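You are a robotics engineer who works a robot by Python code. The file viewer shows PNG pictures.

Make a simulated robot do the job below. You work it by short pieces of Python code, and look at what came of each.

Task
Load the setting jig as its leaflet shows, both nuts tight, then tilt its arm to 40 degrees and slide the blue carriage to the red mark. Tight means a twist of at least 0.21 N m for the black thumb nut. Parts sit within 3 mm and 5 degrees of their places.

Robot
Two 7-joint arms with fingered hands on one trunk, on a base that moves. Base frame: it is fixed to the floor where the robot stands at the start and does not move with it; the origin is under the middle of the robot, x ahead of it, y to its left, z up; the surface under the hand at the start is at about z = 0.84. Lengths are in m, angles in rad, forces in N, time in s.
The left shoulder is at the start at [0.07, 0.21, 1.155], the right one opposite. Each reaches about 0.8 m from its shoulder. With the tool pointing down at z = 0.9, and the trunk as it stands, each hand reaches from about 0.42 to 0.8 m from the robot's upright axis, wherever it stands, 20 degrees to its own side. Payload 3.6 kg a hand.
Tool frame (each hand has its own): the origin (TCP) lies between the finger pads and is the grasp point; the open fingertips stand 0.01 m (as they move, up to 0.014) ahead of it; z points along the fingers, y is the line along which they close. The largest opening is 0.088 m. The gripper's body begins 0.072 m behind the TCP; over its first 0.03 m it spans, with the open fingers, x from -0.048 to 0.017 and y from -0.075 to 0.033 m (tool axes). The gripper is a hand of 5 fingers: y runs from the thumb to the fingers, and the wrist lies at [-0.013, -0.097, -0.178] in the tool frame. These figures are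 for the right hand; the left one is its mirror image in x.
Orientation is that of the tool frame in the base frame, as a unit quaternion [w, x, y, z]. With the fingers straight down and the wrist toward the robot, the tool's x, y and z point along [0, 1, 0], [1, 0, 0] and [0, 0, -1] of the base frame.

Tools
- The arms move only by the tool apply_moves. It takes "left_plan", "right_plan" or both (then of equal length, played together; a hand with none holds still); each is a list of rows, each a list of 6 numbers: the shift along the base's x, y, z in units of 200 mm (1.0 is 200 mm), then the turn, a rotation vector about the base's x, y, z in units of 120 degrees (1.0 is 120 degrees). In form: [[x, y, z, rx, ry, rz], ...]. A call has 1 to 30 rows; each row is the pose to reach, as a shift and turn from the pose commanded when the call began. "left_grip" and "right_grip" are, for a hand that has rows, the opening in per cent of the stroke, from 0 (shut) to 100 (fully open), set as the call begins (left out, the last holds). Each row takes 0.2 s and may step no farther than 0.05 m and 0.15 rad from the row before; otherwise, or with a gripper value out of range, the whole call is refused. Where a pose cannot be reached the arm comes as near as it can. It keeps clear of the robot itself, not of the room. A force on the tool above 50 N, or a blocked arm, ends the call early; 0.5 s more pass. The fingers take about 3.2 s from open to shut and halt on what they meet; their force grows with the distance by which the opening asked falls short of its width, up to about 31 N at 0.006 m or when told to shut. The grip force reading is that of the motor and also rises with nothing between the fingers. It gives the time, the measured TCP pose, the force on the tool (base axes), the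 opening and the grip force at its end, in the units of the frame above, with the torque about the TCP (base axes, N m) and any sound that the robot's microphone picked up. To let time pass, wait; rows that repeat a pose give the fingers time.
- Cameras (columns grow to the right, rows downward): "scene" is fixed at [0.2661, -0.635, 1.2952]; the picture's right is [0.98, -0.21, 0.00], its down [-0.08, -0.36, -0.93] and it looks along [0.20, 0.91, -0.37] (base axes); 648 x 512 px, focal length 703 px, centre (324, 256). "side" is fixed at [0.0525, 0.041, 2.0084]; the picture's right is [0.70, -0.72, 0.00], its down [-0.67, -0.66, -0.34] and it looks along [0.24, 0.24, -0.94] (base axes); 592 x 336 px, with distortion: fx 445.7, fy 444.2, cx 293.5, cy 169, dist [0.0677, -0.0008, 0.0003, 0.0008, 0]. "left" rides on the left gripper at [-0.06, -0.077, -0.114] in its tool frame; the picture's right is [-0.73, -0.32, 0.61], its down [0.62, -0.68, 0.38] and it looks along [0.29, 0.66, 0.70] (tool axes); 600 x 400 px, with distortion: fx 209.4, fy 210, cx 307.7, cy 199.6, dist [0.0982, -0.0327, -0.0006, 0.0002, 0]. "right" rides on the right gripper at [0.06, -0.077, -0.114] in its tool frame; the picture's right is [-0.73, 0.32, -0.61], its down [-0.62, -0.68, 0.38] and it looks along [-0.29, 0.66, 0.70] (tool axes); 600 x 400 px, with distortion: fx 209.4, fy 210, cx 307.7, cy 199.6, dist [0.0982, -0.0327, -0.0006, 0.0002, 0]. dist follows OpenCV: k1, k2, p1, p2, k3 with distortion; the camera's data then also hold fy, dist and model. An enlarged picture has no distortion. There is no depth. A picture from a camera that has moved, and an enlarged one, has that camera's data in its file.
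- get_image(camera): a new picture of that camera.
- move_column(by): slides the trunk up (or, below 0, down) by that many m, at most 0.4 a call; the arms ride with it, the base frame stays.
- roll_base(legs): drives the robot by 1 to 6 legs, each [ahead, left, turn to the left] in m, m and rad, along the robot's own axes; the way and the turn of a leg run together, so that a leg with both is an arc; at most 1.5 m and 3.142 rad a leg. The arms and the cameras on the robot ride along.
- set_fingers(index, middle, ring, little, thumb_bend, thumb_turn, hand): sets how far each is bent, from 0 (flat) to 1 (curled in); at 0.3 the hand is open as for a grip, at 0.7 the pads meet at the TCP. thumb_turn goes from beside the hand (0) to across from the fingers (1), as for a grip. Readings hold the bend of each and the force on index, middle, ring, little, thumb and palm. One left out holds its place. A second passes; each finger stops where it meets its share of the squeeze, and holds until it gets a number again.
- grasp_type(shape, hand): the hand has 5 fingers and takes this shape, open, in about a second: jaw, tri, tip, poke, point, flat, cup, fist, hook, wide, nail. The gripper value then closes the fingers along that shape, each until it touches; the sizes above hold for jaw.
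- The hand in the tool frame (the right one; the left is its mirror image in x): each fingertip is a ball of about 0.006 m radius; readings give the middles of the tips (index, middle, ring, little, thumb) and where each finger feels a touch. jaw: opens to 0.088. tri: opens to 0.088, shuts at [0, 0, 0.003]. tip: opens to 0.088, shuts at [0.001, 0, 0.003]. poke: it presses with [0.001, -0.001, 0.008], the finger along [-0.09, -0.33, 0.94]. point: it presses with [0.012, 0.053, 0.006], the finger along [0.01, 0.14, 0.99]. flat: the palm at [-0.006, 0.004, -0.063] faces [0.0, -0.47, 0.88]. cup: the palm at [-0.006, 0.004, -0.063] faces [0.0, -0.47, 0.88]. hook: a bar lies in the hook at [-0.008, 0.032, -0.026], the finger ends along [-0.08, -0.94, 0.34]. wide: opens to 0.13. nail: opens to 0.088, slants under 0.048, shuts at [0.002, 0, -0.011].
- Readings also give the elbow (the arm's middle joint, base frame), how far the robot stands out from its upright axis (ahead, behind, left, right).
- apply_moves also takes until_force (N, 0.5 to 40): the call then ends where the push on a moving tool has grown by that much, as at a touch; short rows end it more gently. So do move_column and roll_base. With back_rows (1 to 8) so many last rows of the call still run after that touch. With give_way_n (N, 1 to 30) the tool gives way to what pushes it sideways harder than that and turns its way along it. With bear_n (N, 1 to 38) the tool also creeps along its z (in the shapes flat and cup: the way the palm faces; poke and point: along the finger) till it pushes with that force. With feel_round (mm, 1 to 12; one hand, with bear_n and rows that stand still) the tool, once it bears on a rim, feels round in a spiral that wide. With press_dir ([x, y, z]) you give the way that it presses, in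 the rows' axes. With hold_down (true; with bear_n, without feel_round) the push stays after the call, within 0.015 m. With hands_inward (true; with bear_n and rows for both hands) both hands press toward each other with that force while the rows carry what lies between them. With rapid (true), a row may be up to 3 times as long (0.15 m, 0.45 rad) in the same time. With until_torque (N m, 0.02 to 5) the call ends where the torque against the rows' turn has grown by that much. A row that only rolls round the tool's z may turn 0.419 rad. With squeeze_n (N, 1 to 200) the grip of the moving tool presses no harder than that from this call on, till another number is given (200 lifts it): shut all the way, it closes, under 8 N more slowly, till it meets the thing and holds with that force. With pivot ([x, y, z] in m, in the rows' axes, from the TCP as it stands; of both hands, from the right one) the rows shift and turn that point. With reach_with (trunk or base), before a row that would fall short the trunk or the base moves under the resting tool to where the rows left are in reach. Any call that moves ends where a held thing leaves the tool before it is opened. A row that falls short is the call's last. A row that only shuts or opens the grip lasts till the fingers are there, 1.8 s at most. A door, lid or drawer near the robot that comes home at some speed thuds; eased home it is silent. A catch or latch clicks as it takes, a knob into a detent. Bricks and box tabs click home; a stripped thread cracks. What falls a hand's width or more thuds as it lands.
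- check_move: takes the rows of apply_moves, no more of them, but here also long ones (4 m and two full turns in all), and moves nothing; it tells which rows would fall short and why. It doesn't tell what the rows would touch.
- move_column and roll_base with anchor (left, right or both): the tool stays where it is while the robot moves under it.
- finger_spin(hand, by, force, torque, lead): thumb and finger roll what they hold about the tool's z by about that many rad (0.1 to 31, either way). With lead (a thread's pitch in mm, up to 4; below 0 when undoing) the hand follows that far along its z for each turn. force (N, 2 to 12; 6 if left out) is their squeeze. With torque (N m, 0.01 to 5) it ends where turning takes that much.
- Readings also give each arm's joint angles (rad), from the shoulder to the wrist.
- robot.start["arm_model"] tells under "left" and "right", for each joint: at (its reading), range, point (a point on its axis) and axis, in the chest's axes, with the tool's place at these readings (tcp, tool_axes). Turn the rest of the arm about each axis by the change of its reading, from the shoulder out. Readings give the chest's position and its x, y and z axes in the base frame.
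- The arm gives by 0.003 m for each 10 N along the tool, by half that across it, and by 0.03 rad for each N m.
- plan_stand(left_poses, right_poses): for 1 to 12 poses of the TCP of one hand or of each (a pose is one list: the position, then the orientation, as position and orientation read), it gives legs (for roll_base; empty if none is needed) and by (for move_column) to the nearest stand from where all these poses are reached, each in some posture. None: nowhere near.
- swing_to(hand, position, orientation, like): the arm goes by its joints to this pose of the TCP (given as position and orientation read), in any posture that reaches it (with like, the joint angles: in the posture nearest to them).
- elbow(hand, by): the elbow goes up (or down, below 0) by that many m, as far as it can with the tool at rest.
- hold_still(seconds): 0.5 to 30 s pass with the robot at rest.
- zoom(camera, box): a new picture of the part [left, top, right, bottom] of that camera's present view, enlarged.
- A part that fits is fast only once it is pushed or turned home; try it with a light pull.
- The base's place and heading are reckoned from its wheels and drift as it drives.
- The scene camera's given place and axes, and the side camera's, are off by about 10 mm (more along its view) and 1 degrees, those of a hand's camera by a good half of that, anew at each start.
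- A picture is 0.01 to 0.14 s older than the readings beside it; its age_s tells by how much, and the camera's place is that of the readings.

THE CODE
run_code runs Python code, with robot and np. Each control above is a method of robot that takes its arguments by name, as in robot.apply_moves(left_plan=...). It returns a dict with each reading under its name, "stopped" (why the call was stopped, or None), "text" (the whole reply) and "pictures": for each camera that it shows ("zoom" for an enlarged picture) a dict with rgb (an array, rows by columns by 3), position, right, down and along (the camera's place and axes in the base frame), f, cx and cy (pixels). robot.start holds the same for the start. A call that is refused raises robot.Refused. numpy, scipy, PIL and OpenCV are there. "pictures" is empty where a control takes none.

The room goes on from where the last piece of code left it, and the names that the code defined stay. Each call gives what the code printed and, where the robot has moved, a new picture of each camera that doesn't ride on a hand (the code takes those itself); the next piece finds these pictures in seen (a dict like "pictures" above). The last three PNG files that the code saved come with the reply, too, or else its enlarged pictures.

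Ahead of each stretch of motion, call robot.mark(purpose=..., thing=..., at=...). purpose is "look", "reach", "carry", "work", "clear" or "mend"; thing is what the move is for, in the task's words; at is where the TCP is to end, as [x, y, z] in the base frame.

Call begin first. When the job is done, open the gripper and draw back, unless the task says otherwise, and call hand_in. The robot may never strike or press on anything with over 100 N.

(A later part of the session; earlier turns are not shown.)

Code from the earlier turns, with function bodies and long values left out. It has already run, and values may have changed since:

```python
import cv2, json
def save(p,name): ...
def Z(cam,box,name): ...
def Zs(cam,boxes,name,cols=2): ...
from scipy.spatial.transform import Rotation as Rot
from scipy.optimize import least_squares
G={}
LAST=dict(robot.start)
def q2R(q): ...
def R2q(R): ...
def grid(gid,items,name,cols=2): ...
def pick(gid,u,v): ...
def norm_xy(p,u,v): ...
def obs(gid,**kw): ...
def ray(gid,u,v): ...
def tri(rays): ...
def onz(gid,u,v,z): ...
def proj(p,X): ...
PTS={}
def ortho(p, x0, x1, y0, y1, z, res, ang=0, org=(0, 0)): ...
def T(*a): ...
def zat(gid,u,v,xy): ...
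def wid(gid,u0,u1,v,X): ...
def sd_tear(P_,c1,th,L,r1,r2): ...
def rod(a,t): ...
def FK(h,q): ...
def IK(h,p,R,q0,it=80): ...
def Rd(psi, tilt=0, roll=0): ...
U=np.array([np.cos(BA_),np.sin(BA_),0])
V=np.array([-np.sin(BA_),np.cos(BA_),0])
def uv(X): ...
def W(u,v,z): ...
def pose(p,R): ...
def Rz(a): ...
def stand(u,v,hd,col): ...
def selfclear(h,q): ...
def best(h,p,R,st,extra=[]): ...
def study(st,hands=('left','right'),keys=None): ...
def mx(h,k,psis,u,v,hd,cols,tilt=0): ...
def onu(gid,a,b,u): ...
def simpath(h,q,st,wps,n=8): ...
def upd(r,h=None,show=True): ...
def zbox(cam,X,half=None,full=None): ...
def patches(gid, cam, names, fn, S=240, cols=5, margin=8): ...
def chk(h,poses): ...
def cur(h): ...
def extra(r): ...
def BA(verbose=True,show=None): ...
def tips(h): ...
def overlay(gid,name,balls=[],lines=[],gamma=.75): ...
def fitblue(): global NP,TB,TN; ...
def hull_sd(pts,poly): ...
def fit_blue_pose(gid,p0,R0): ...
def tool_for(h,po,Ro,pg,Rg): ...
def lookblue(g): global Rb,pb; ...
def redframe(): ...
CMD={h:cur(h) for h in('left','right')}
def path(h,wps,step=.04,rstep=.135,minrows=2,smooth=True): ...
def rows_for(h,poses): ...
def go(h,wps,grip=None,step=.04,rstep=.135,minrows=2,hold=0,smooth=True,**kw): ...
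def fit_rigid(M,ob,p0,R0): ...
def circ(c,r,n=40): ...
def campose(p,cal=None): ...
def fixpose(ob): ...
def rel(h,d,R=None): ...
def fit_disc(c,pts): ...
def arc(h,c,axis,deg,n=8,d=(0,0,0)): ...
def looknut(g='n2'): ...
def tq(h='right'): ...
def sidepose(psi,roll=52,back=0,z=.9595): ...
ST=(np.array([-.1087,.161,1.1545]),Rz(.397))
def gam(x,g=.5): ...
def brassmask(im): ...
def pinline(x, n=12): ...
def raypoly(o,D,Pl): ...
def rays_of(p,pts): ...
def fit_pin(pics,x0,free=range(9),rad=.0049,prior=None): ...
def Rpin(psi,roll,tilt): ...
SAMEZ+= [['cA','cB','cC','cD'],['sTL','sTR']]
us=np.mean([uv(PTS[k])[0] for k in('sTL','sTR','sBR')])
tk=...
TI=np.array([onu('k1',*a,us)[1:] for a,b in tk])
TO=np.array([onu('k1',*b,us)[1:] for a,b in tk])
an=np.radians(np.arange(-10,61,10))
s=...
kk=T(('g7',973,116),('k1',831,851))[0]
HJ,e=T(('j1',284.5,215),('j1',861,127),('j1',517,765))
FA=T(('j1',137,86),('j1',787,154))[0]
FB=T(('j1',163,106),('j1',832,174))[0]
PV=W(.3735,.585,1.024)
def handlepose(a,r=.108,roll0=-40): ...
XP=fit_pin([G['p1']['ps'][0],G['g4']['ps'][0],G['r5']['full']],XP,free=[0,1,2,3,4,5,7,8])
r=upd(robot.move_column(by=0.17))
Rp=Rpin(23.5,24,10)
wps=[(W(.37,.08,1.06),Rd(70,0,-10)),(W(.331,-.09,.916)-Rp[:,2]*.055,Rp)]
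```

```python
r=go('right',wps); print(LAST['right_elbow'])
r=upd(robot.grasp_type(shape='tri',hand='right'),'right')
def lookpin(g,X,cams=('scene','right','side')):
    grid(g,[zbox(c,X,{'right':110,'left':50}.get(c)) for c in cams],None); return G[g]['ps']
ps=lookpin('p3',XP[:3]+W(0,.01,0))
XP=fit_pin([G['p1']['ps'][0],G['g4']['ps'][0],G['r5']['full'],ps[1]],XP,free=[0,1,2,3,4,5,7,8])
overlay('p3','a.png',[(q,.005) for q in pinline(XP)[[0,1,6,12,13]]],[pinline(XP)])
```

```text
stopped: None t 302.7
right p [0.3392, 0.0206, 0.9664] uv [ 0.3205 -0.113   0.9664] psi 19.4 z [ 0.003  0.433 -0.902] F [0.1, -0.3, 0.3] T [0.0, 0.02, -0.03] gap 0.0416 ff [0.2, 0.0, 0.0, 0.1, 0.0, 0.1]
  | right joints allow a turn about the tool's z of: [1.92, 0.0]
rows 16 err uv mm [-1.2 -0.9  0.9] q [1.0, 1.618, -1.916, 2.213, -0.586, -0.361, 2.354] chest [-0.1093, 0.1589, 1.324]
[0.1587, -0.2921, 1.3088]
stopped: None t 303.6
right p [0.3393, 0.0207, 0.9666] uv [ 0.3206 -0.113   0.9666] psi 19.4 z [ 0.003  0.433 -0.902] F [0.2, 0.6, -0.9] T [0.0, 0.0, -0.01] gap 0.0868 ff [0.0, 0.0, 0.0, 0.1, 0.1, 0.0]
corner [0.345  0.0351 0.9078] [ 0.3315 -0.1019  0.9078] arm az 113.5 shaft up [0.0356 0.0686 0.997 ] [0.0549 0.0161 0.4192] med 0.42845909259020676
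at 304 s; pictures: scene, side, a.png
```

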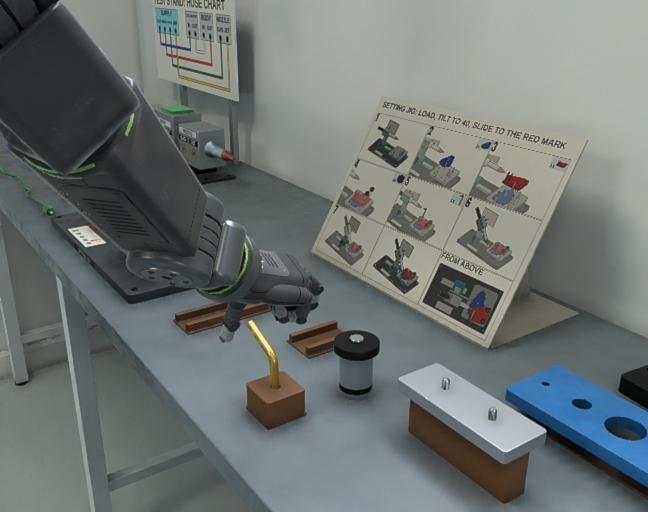

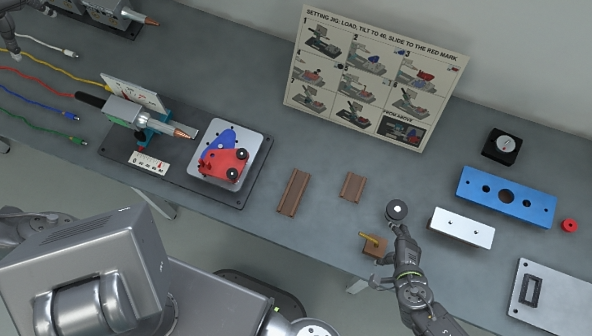

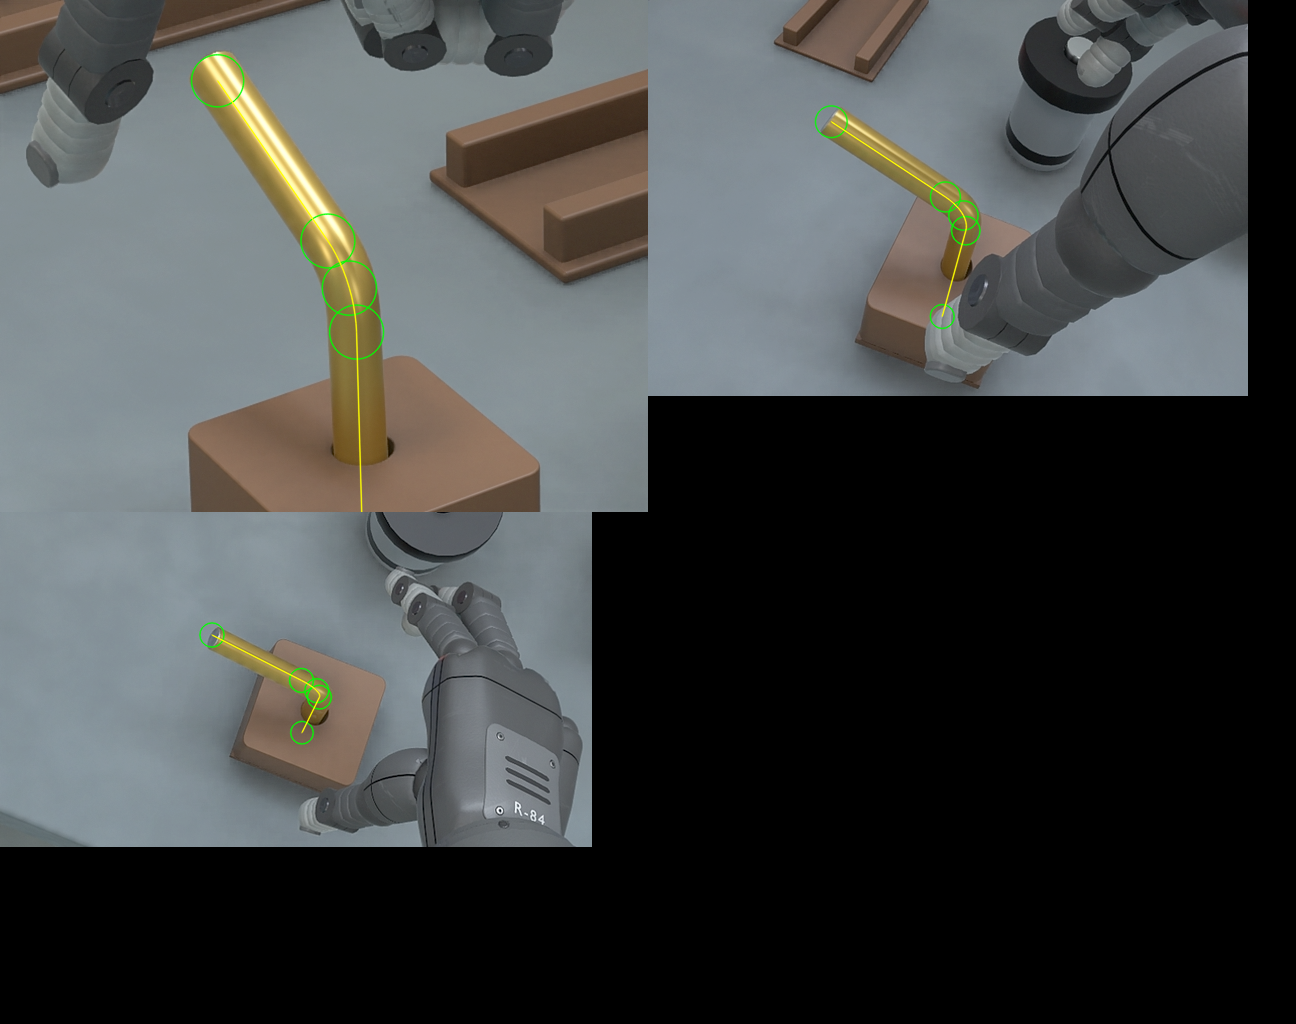

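```python
Pl=pinline(XP); a=(Pl[-1]-XP[:3]); a/=np.linalg.norm(a); az=np.degrees(np.arctan2(a[1],a[0])); el=np.degrees(np.arcsin(a[2])); print(az,el)
Rp=Rpin(az-90,el,8); pg=XP[:3]+a*.015-Rp[:,2]*.0022
robot.mark(purpose='reach',thing='brass pin',at=pg.tolist())
r=go('right',[(pg-Rp[:,2]*.025,Rp),(pg,Rp)],grip=26,step=.007,hold=2)
p,R=cur('right'); e=R.T@(XP[:3]+a*.015-p); print('arm in tool',e*1000,LAST['right_fingertips'],LAST['right_elbow'])
ps=lookpin('p4',XP[:3]+W(0,.01,0)); overlay('p4','a.png',[],[pinline(XP)])
```

```text
112.61596844448243 20.090943220013102
stopped: None t 306.1
right p [0.3386, 0.0468, 0.9147] uv [ 0.3301 -0.0886  0.9147] psi 19.8 z [ 0.     0.369 -0.929] F [0.6, 0.2, -0.4] T [-0.01, 0.0, 0.04] gap 0.0231 ff [0.1, 0.0, 0.1, 0.1, 0.0, 0.0]
  | right joints allow a turn about the tool's z of: [1.745, -0.349]
rows 12 err uv mm [-1.1 -0.  -0.3] q [1.014, 1.407, -2.018, 2.119, -0.531, -0.525, 2.307] chest [-0.1088, 0.1593, 1.3244]
arm in tool [0.1329 1.1561 2.1234] [[0.0054, 0.0165, 0.0038], [-0.007, 0.0182, 0.0033], [-0.021, -0.0058, -0.047], [-0.0301, -0.0067, -0.0521], [0.0004, -0.0179, 0.0018]] [0.2021, -0.2572, 1.2729]
at 306 s; pictures: scene, side, a.png
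```

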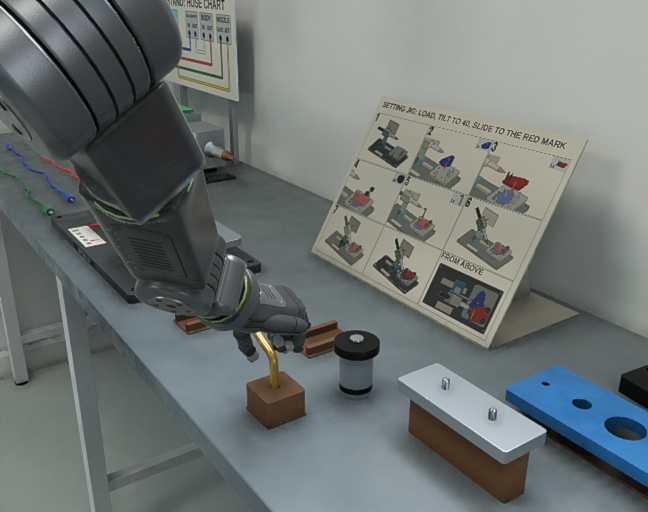

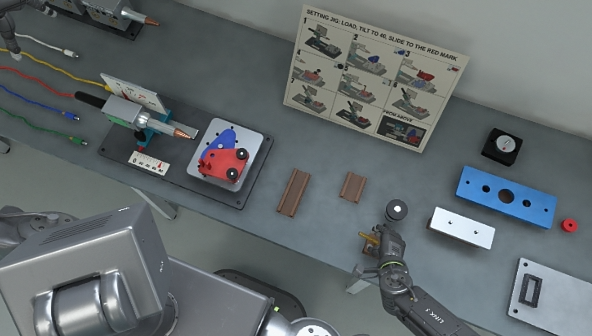

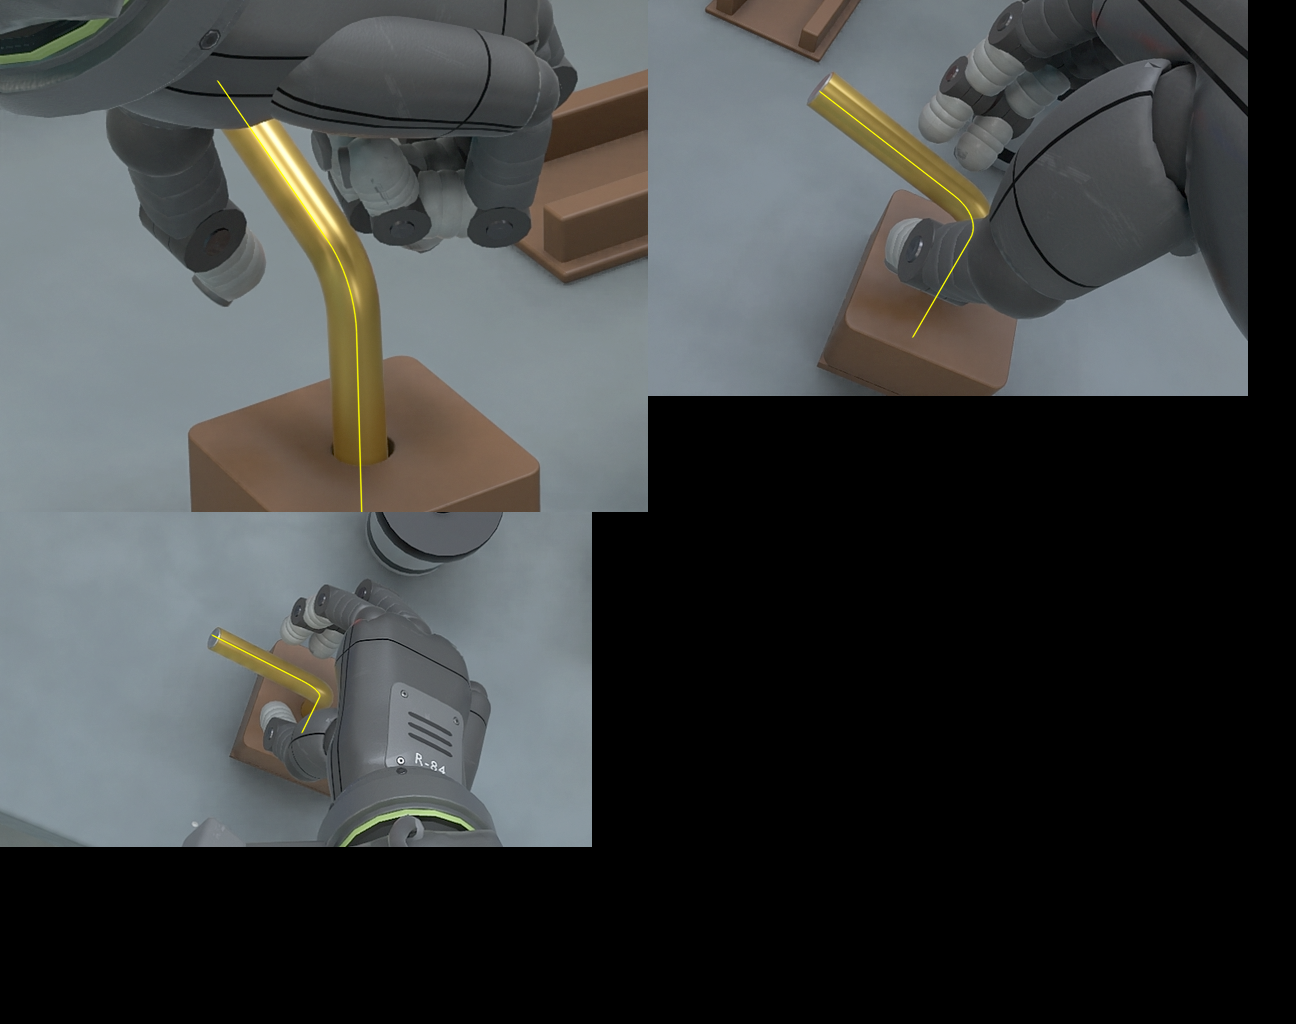

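```python
r=go('right',[rel('right',R[:,1]*.001)],grip=0,squeeze_n=7.5,minrows=1,hold=2); print(LAST['right_fingertips'],r.get('right_touch'))
ff=LAST['right_finger forces']
ps=lookpin('p4',XP[:3]+W(0,.01,0)); overlay('p4','b.png',[],[pinline(XP)])
if ff[4]>4 and ff[0]>1 and ff[1]>1 and LAST['right_finger_gap']>.004:
    robot.mark(purpose='carry',thing='brass pin',at=W(.361,.365,.973).tolist())
    r=go('right',[rel('right',W(.0008,.002,.046))],step=.007,squeeze_n=12); print(LAST['right_fingertips'],r.get('right_touch'))
    ps=lookpin('p5',XP[:3]+W(0,.0,.02)); overlay('p5','a.png')
```

```text
stopped: None t 308.3
right p [0.3402, 0.0462, 0.9151] uv [ 0.3314 -0.0898  0.9151] psi 19.8 z [ 0.     0.369 -0.929] F [-0.2, 0.3, 0.0] T [-0.03, -0.02, -0.01] gap 0.0018 ff [1.0, 0.0, 0.1, 0.1, 4.1, 0.0]
  | right joints allow a turn about the tool's z of: [1.745, -0.349]
rows 3 err uv mm [-0.4 -1.1  0.1] q [1.012, 1.405, -2.018, 2.119, -0.532, -0.527, 2.309] chest [-0.1087, 0.1593, 1.3244]
[[0.007, 0.0038, 0.0023], [-0.0085, 0.0027, 0.0017], [-0.0214, -0.005, -0.0533], [-0.0311, -0.0057, -0.0574], [0.0001, -0.0043, 0.0007]] [[0.0066, 0.005, -0.0105], None, None, None, [0.0003, -0.0015, -0.0029]]
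at 308 s; pictures: scene, side, b.png
```

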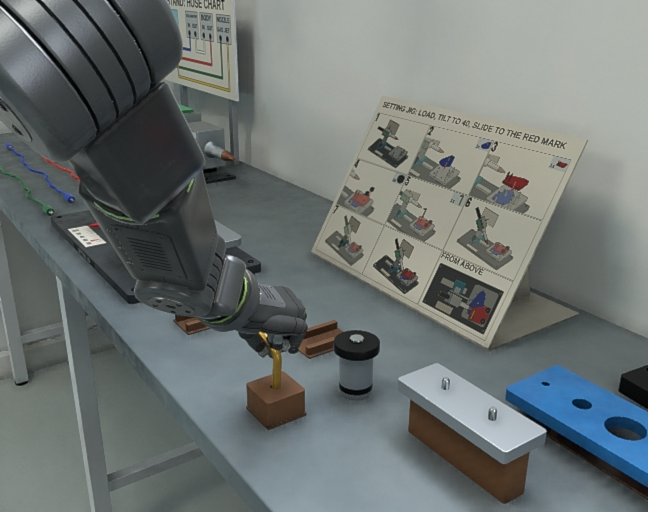

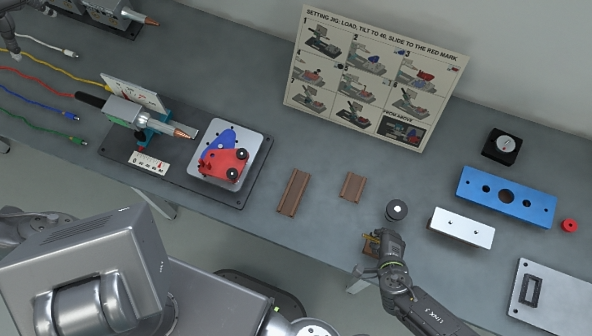

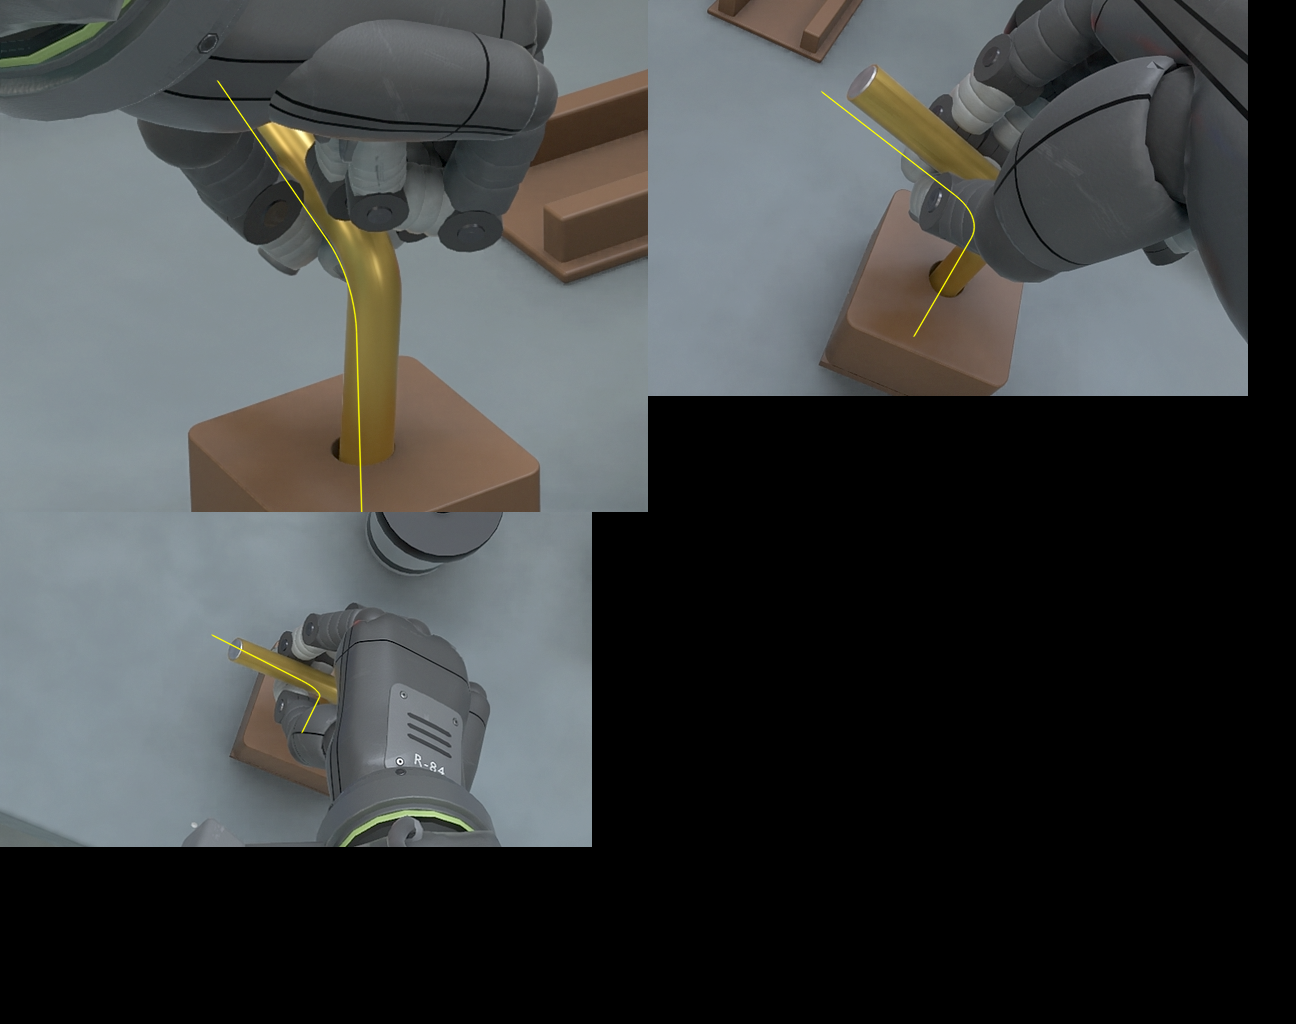

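```python
robot.mark(purpose='mend',thing='brass pin',at=(pg+[0,0,.0025]).tolist())
r=go('right',[rel('right',-R[:,2]*.002)],grip=20,minrows=2,hold=2); print(LAST['right_fingertips'])
X=cur('right')[0]
grid('p4',[zbox('scene',X),zbox('right',X+W(0,.012,0),60),zbox('side',X)],None); ps=G['p4']['ps']
XP=fit_pin(ps,XP,free=range(6))
Pl=pinline(XP); a=(Pl[-1]-XP[:3]); a/=np.linalg.norm(a); p,R=cur('right'); print('arm in tool',R.T@(XP[:3]+a*.015-p)*1000,R.T@a)
overlay('p4','a.png',[(t,.006) for t in tips('right')[[0,1,4]]]+[(XP[:3]+a*s,.005) for s in(.015,.045)],[pinline(XP)])
```

```text
stopped: None t 310.2
right p [0.3406, 0.0461, 0.9168] uv [ 0.3317 -0.0901  0.9168] psi 19.8 z [ 0.     0.369 -0.929] F [0.1, 0.6, 0.4] T [-0.03, 0.01, -0.01] gap 0.0156 ff [0.0, 0.0, 0.1, 0.0, 0.0, 0.0]
  | right joints allow a turn about the tool's z of: [1.745, -0.349]
rows 4 err uv mm [ 0.4 -0.3 -0.1] q [1.018, 1.41, -2.014, 2.122, -0.52, -0.522, 2.299] chest [-0.1088, 0.1592, 1.3244]
[[0.0079, 0.0144, 0.0037], [-0.0067, 0.0154, 0.0028], [-0.0212, -0.0052, -0.0467], [-0.0298, -0.0068, -0.0514], [0.0004, -0.0144, 0.0033]]
corner [0.3438 0.0356 0.911 ] [ 0.3306 -0.101   0.911 ] arm az 108.1 shaft up [0.0036 0.0881 0.9961] [0.0549 0.0161 0.4192] med 0.3138990251797249
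arm in tool [ 2.7009 -0.2553  1.9852] [0.9972 0.069  0.0293]
at 310 s; pictures: scene, side, a.png
```

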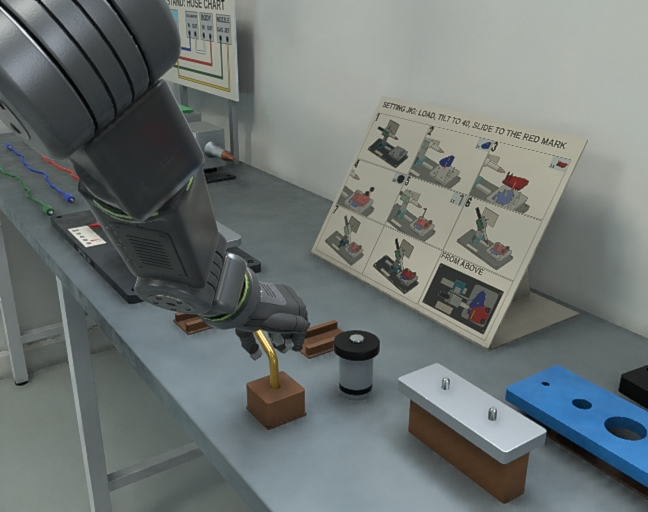

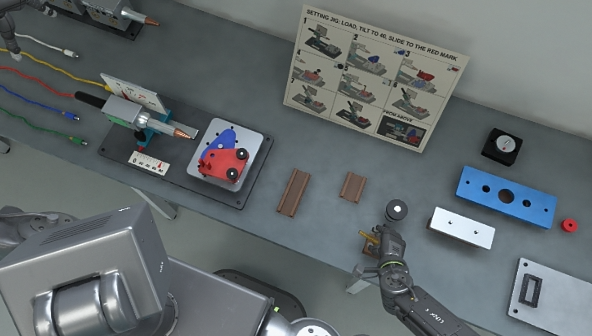

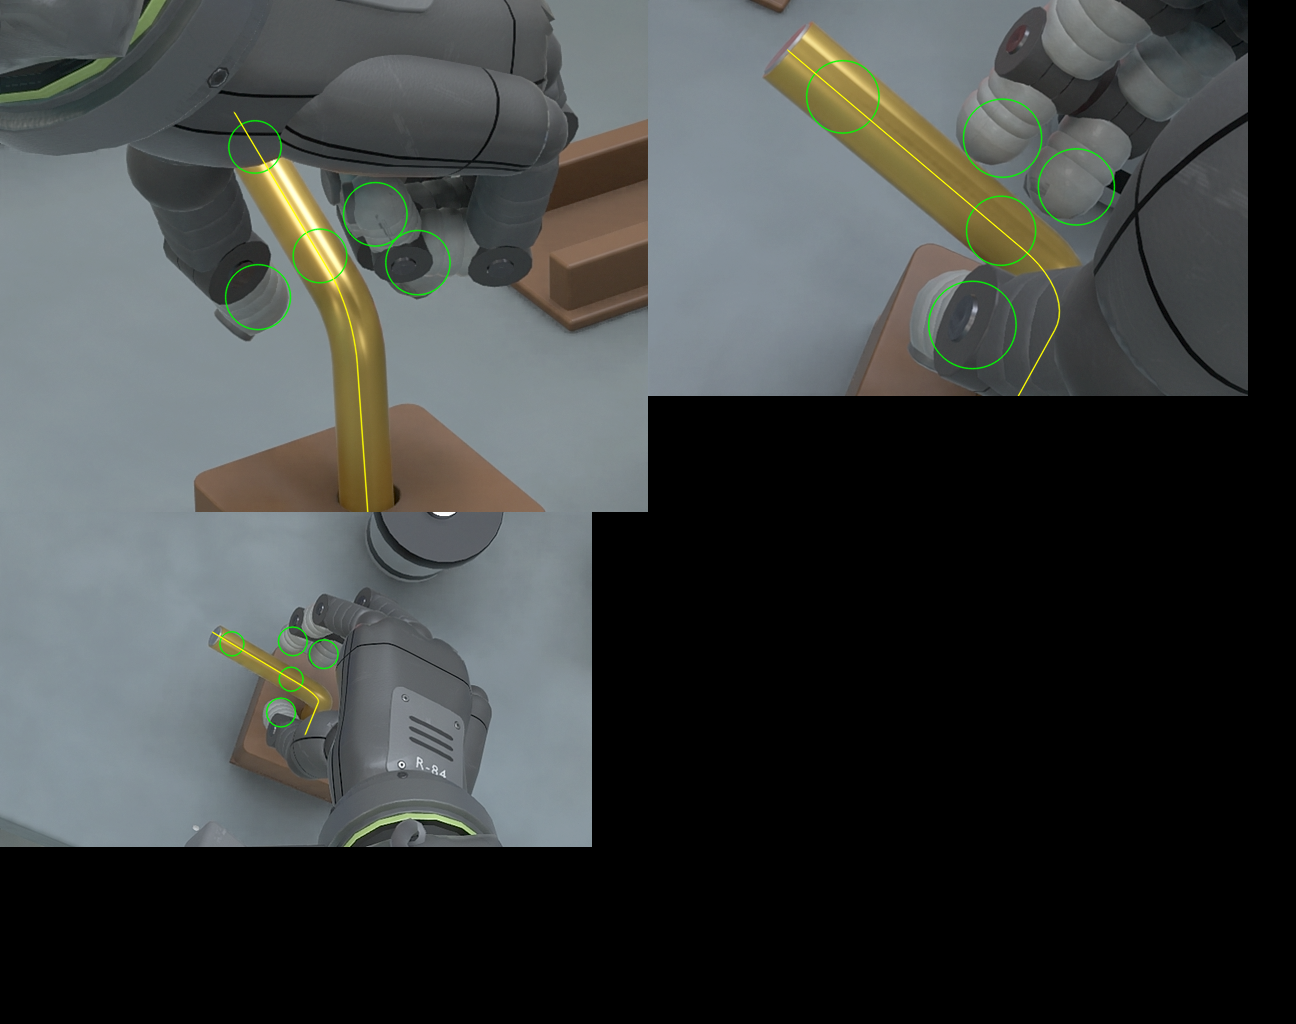

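```python
print('end before',uv(T(('g3',182,80),('g4',89,50))[0]),[uv(x) if i==0 else x for i,x in enumerate(T(('g3',182,80),('g4',89,50),('p3',829,121)))])
print('end now',[uv(x) if i==0 else x for i,x in enumerate(T(('p4',787,50),('p4',216,636)))])
ims=[G['p1']['ps'][0],G['g4']['ps'][0],G['p3']['ps'][1],G['r5']['full'],G['g5']['ps'][4],G['p4']['ps'][1]]
tiles=[]
for p in ims:
    m=brassmask(p['rgb']); im=p['rgb'].copy(); ys,xs=np.nonzero(m); c=proj(p,XP[:3]+W(0,.012,0))[0]; o,_=campose(p); hw=int(.055*p['f']/np.linalg.norm(XP[:3]-o)*1.2)
    k=400/(2*hw); M=np.float32([[k,0,-k*(c[0]-hw)],[0,k,-k*(c[1]-hw)]]); im=cv2.warpAffine(im,M,(400,400),flags=cv2.INTER_CUBIC); mm=cv2.warpAffine(m*255,M,(400,400))>127
    cv2.drawContours(im,cv2.findContours(mm.astype(np.uint8),cv2.RETR_EXTERNAL,cv2.CHAIN_APPROX_NONE)[0],-1,(0,255,255),1); tiles.append(im)
save(np.vstack([np.hstack(tiles[:3]),np.hstack(tiles[3:])]),'a.png')
```

```text
end before [ 0.3298 -0.0521  0.9305] [array([ 0.3297, -0.0516,  0.9302]), [np.float64(0.38), np.float64(0.5), np.float64(0.8)]]
end now [array([ 0.3328, -0.0505,  0.9314]), [np.float64(0.85), np.float64(0.85)]]
at 310 s; pictures: a.png
```

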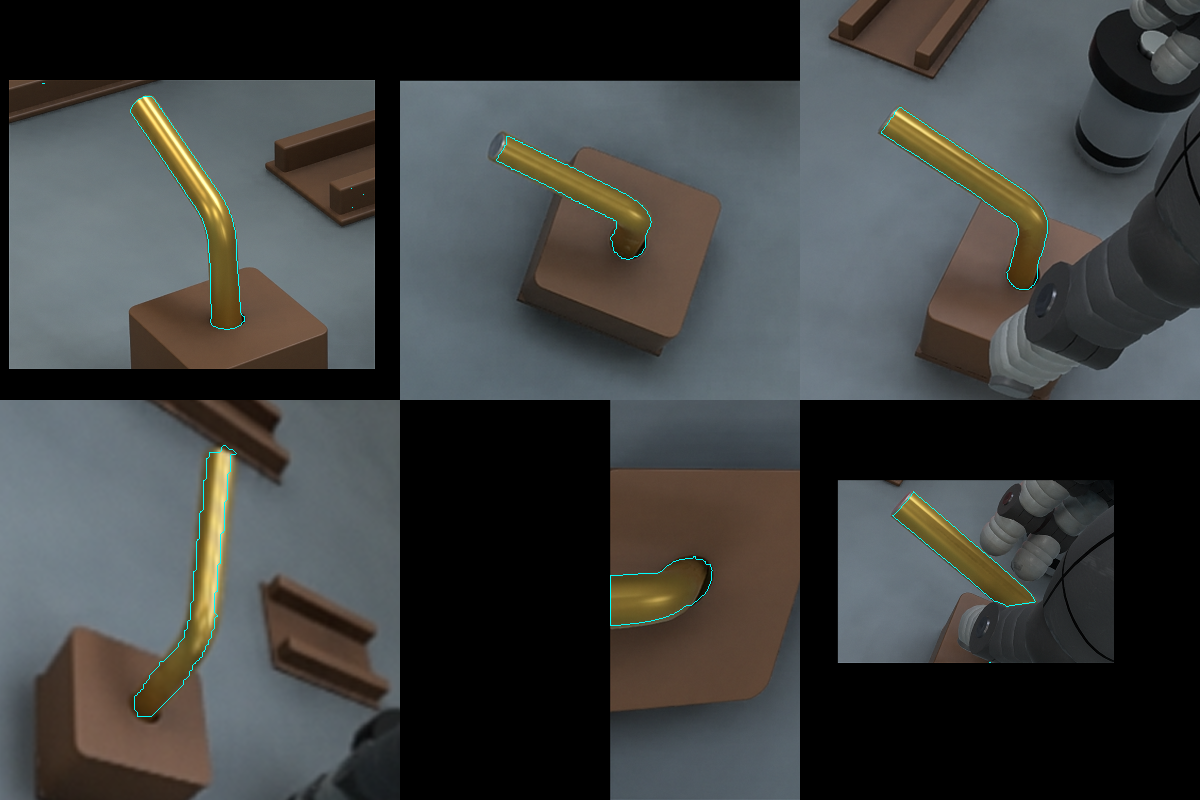

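```python
def fit_pin(pics,x0,free=range(9),rad=.0049,prior=None):
    data=[]
    for p in pics:
        m=brassmask(p['rgb']); cs=[c[:,0] for c in cv2.findContours(m,cv2.RETR_EXTERNAL,cv2.CHAIN_APPROX_NONE)[0] if cv2.contourArea(c)>150]
        if not cs: continue
        c=np.vstack(cs)[::3]; o,D=rays_of(p,c); k=raypoly(o,D,pinline(x0))<.014; data.append((o,D[k]))
    free=list(free)
    def f(y):
        x=np.array(x0,float); x[free]=y; Pl=pinline(x)
        r=np.concatenate([(raypoly(o,D,Pl)-rad)*3000 for o,D in data]); r=np.sign(r)*np.sqrt(np.log1p(r*r))
        return np.r_[r*.3,prior(x,Pl)] if prior else r
    s=least_squares(f,np.array(x0,float)[free],x_scale=np.array([1,1,1,20,20,20,1,1,20])[free]*1e-3); y=s.x
    x=np.array(x0,float); x[free]=y; R=Rot.from_rotvec(x[3:6]).as_matrix()
    print('corner',uv(x[:3]),'arm az %.1f'%np.degrees(np.arctan2(R[1,0],R[0,0])),'shaft up',uv(R[:,2]),x[6:],'end',uv(pinline(x)[-1])); return x
E0=T(('g3',182,80),('g4',89,50),('p3',829,121))[0]
def holeoff(Pl,H): a,b=Pl[0],Pl[1]; return (a+(b-a)*(H[2]-a[2])/(b[2]-a[2])-H)[:2]
x0=np.r_[W(.331,-.103,.911),0,0,np.radians(113),.055,.016,.43]
XP0=fit_pin([G['p1']['ps'][0],G['g4']['ps'][0],G['p3']['ps'][1],G['p3']['ps'][2]],x0,prior=lambda x,Pl:np.r_[(Pl[-1]-E0)/.0004,holeoff(Pl,PTS['blk']+V*.0008)/.0004])
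XP=fit_pin(G['p4']['ps'],XP0,free=range(6),prior=lambda x,Pl:np.r_[(x[2]-XP0[2])/.0003,holeoff(Pl,PTS['blk']+V*.0008)/.0005,(Pl[-1,2]-E0[2])/.0005])
for x in(XP0,XP):
    Pl=pinline(x); a=(Pl[-1]-x[:3]); a/=np.linalg.norm(a); p,R=cur('right'); print('arm in tool',R.T@(x[:3]+a*.015-p)*1000,R.T@a)
overlay('p4','a.png',[(t,.006) for t in tips('right')[[0,1,4]]]+[(XP[:3]+a*s,.005) for s in(.015,.045)],[pinline(XP)])
```

```text
corner [ 0.3313 -0.1012  0.9087] arm az 116.2 shaft up [0.0383 0.1066 0.9936] [0.054  0.0168 0.5136] end [ 0.3297 -0.0517  0.9301]
corner [ 0.3316 -0.1013  0.9088] arm az 112.4 shaft up [0.048  0.1043 0.9934] [0.054  0.0168 0.5136] end [ 0.3332 -0.0518  0.9303]
arm in tool [ 1.7546 -1.2254  2.7683] [ 0.9977 -0.0263 -0.062 ]
arm in tool [ 1.7215 -0.0763  2.7789] [ 0.998   0.0341 -0.0527]
at 310 s; pictures: a.png
```

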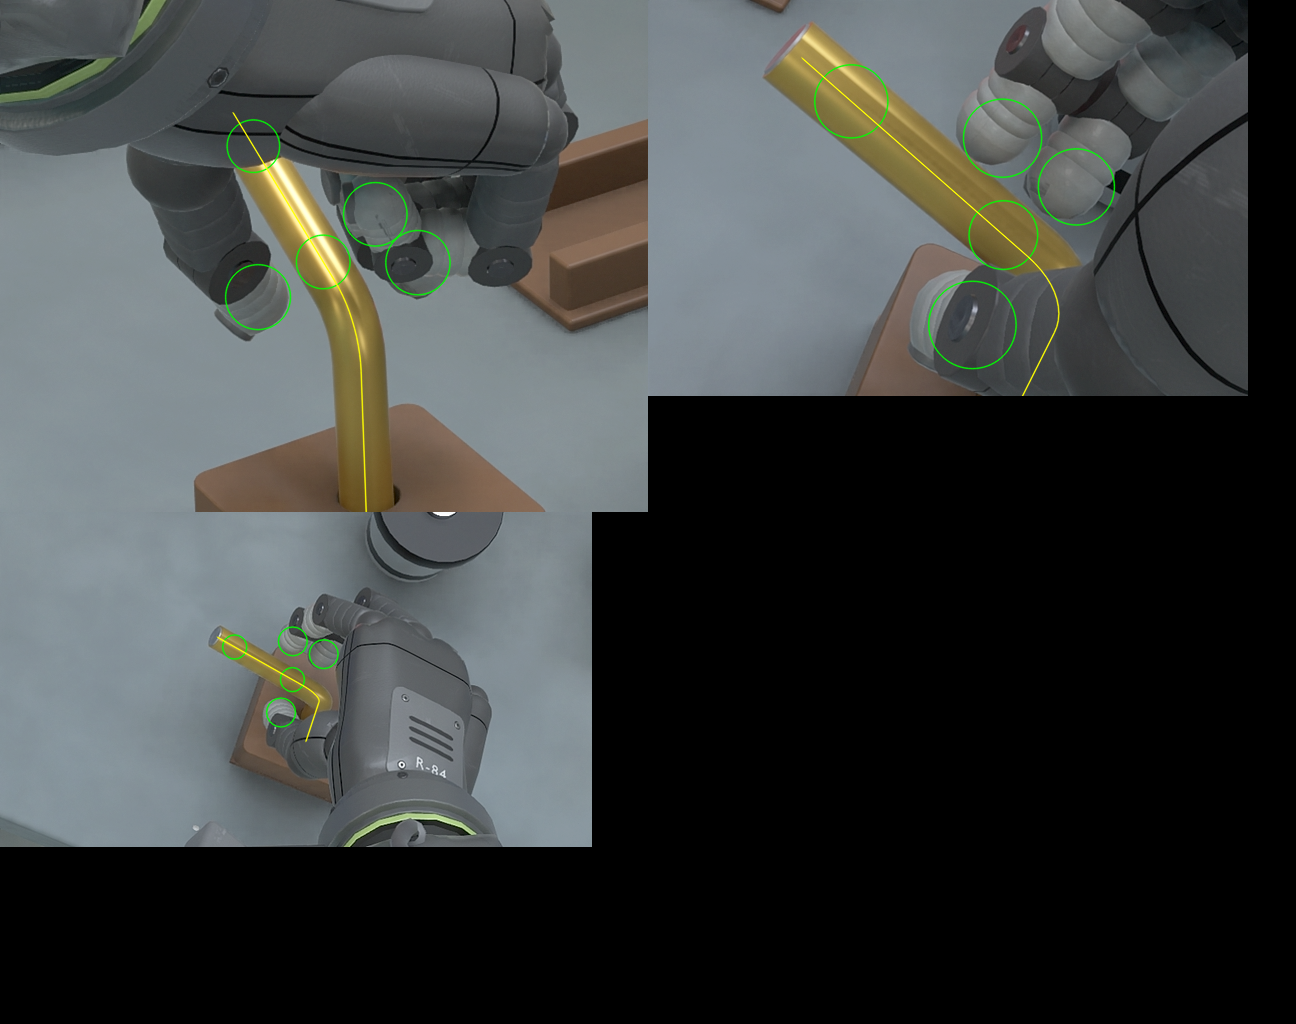

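```python
r=go('right',[rel('right',-R[:,2]*.001+R[:,0]*.001)],grip=0,squeeze_n=6,minrows=1,hold=3); print(LAST['right_fingertips'],r.get('right_touch'))
X=cur('right')[0]
grid('p5',[zbox('scene',X),zbox('right',X+W(0,.012,0),60),zbox('side',X)],None)
overlay('p5','a.png',[],[pinline(XP)])
```

```text
stopped: None t 311.6
right p [0.3393, 0.0475, 0.9175] uv [ 0.331  -0.0883  0.9175] psi 19.6 z [ 0.001  0.369 -0.929] F [-1.1, 0.2, -0.1] T [-0.01, 0.03, 0.02] gap 0.0057 ff [3.2, 2.4, 0.0, 0.1, 6.1, 0.0]
  | right joints allow a turn about the tool's z of: [1.745, -0.349]
rows 4 err uv mm [-0.3  1.  -0.6] q [1.019, 1.412, -2.016, 2.129, -0.513, -0.527, 2.29] chest [-0.1086, 0.159, 1.3243]
[[0.0078, 0.008, 0.0026], [-0.0073, 0.0085, 0.0024], [-0.021, -0.0043, -0.0502], [-0.0313, -0.0068, -0.0549], [0.0, -0.0098, 0.003]] [[0.0068, 0.0039, 0.0032], [-0.0067, 0.0051, 0.0017], None, None, [0.0004, -0.0047, 0.0023]]
at 312 s; pictures: scene, side, a.png
```

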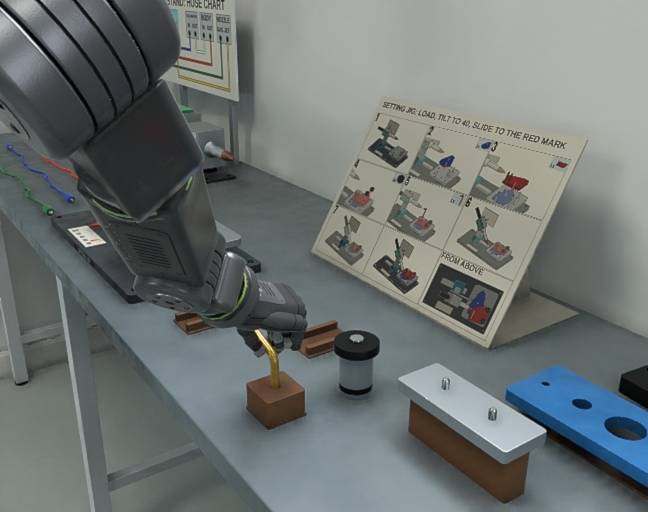

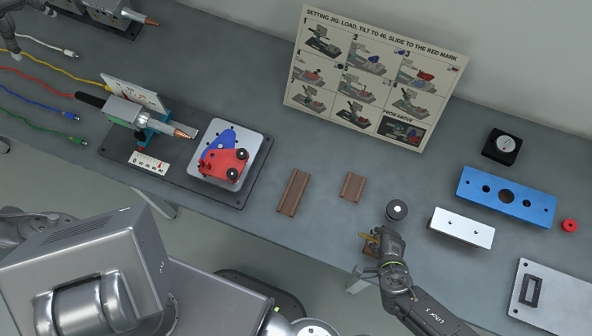

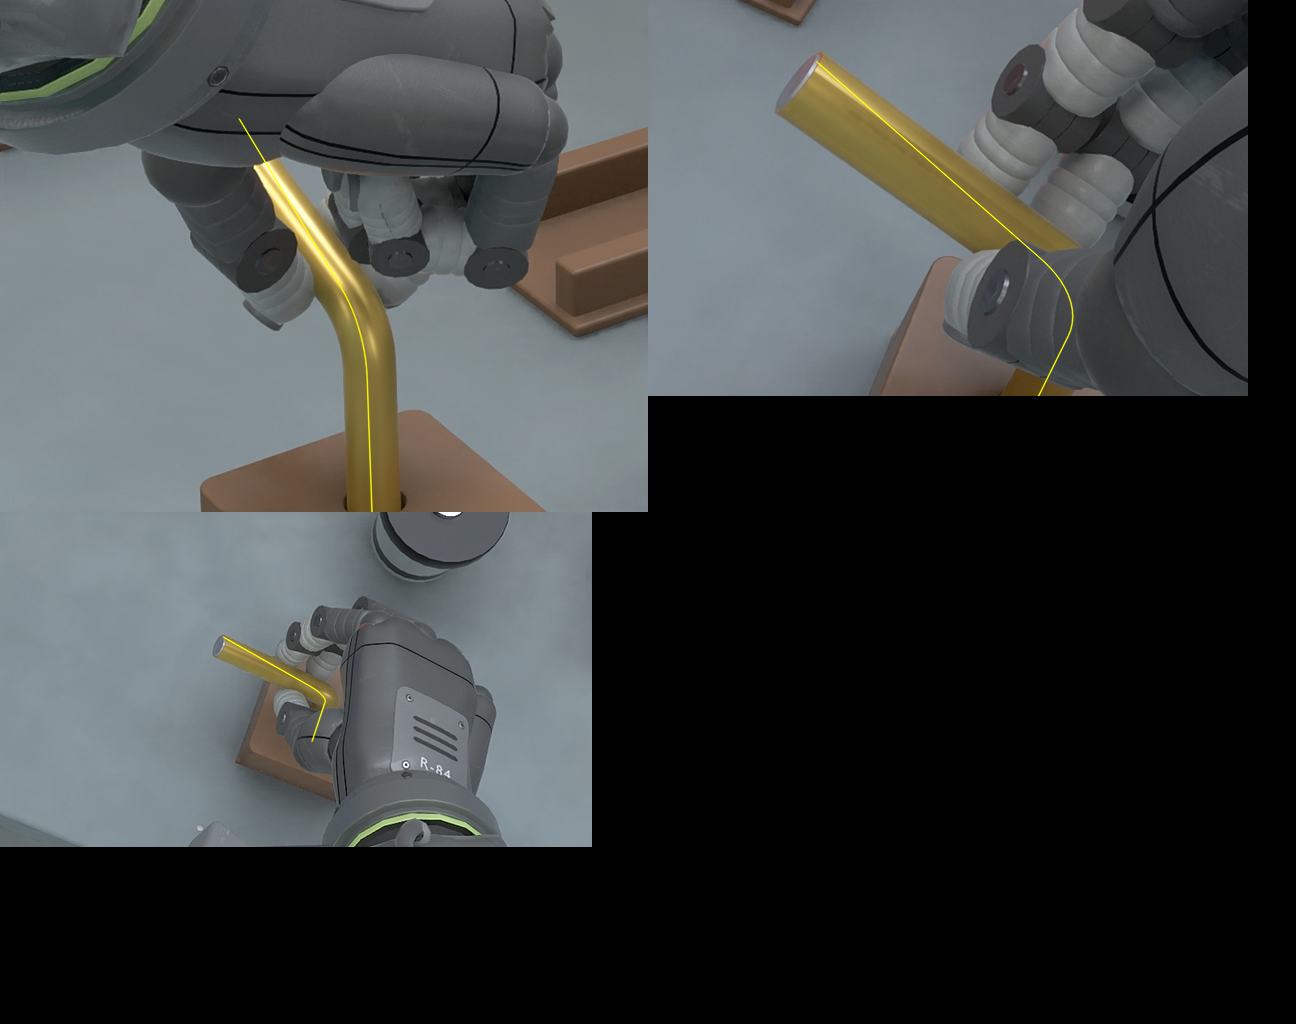

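```python
robot.mark(purpose='carry',thing='brass pin',at=W(.361,.365,.975).tolist())
r=go('right',[rel('right',W(.001,.002,.046))],step=.007,squeeze_n=7.5); print(LAST['right_fingertips'],r.get('right_touch'))
X=cur('right')[0]
grid('p5',[zbox('scene',X-[0,0,.04]),zbox('right',X-[0,0,.02],90),zbox('side',X)],'a.png');
```

```text
stopped: None t 313.6
right p [0.3398, 0.0502, 0.9644] uv [ 0.3326 -0.086   0.9644] psi 19.8 z [-0.001  0.37  -0.929] F [0.6, -0.8, -1.5] T [0.02, 0.01, 0.03] gap 0.0056 ff [3.8, 3.2, 0.0, 0.0, 7.1, 0.0]
  | right joints allow a turn about the tool's z of: [1.745, -0.349]
rows 8 err uv mm [0.3 0.9 0.5] q [1.112, 1.525, -1.981, 2.262, -0.25, -0.504, 2.035] chest [-0.1088, 0.1592, 1.3243]
[[0.0078, 0.008, 0.0026], [-0.0073, 0.0085, 0.0024], [-0.021, -0.005, -0.0538], [-0.0309, -0.006, -0.0579], [0.0003, -0.0088, 0.0027]] [[0.008, 0.0038, 0.0019], [-0.0068, 0.0044, 0.0015], None, None, [0.0005, -0.0046, 0.0018]]
at 314 s; pictures: scene, side, a.png
```

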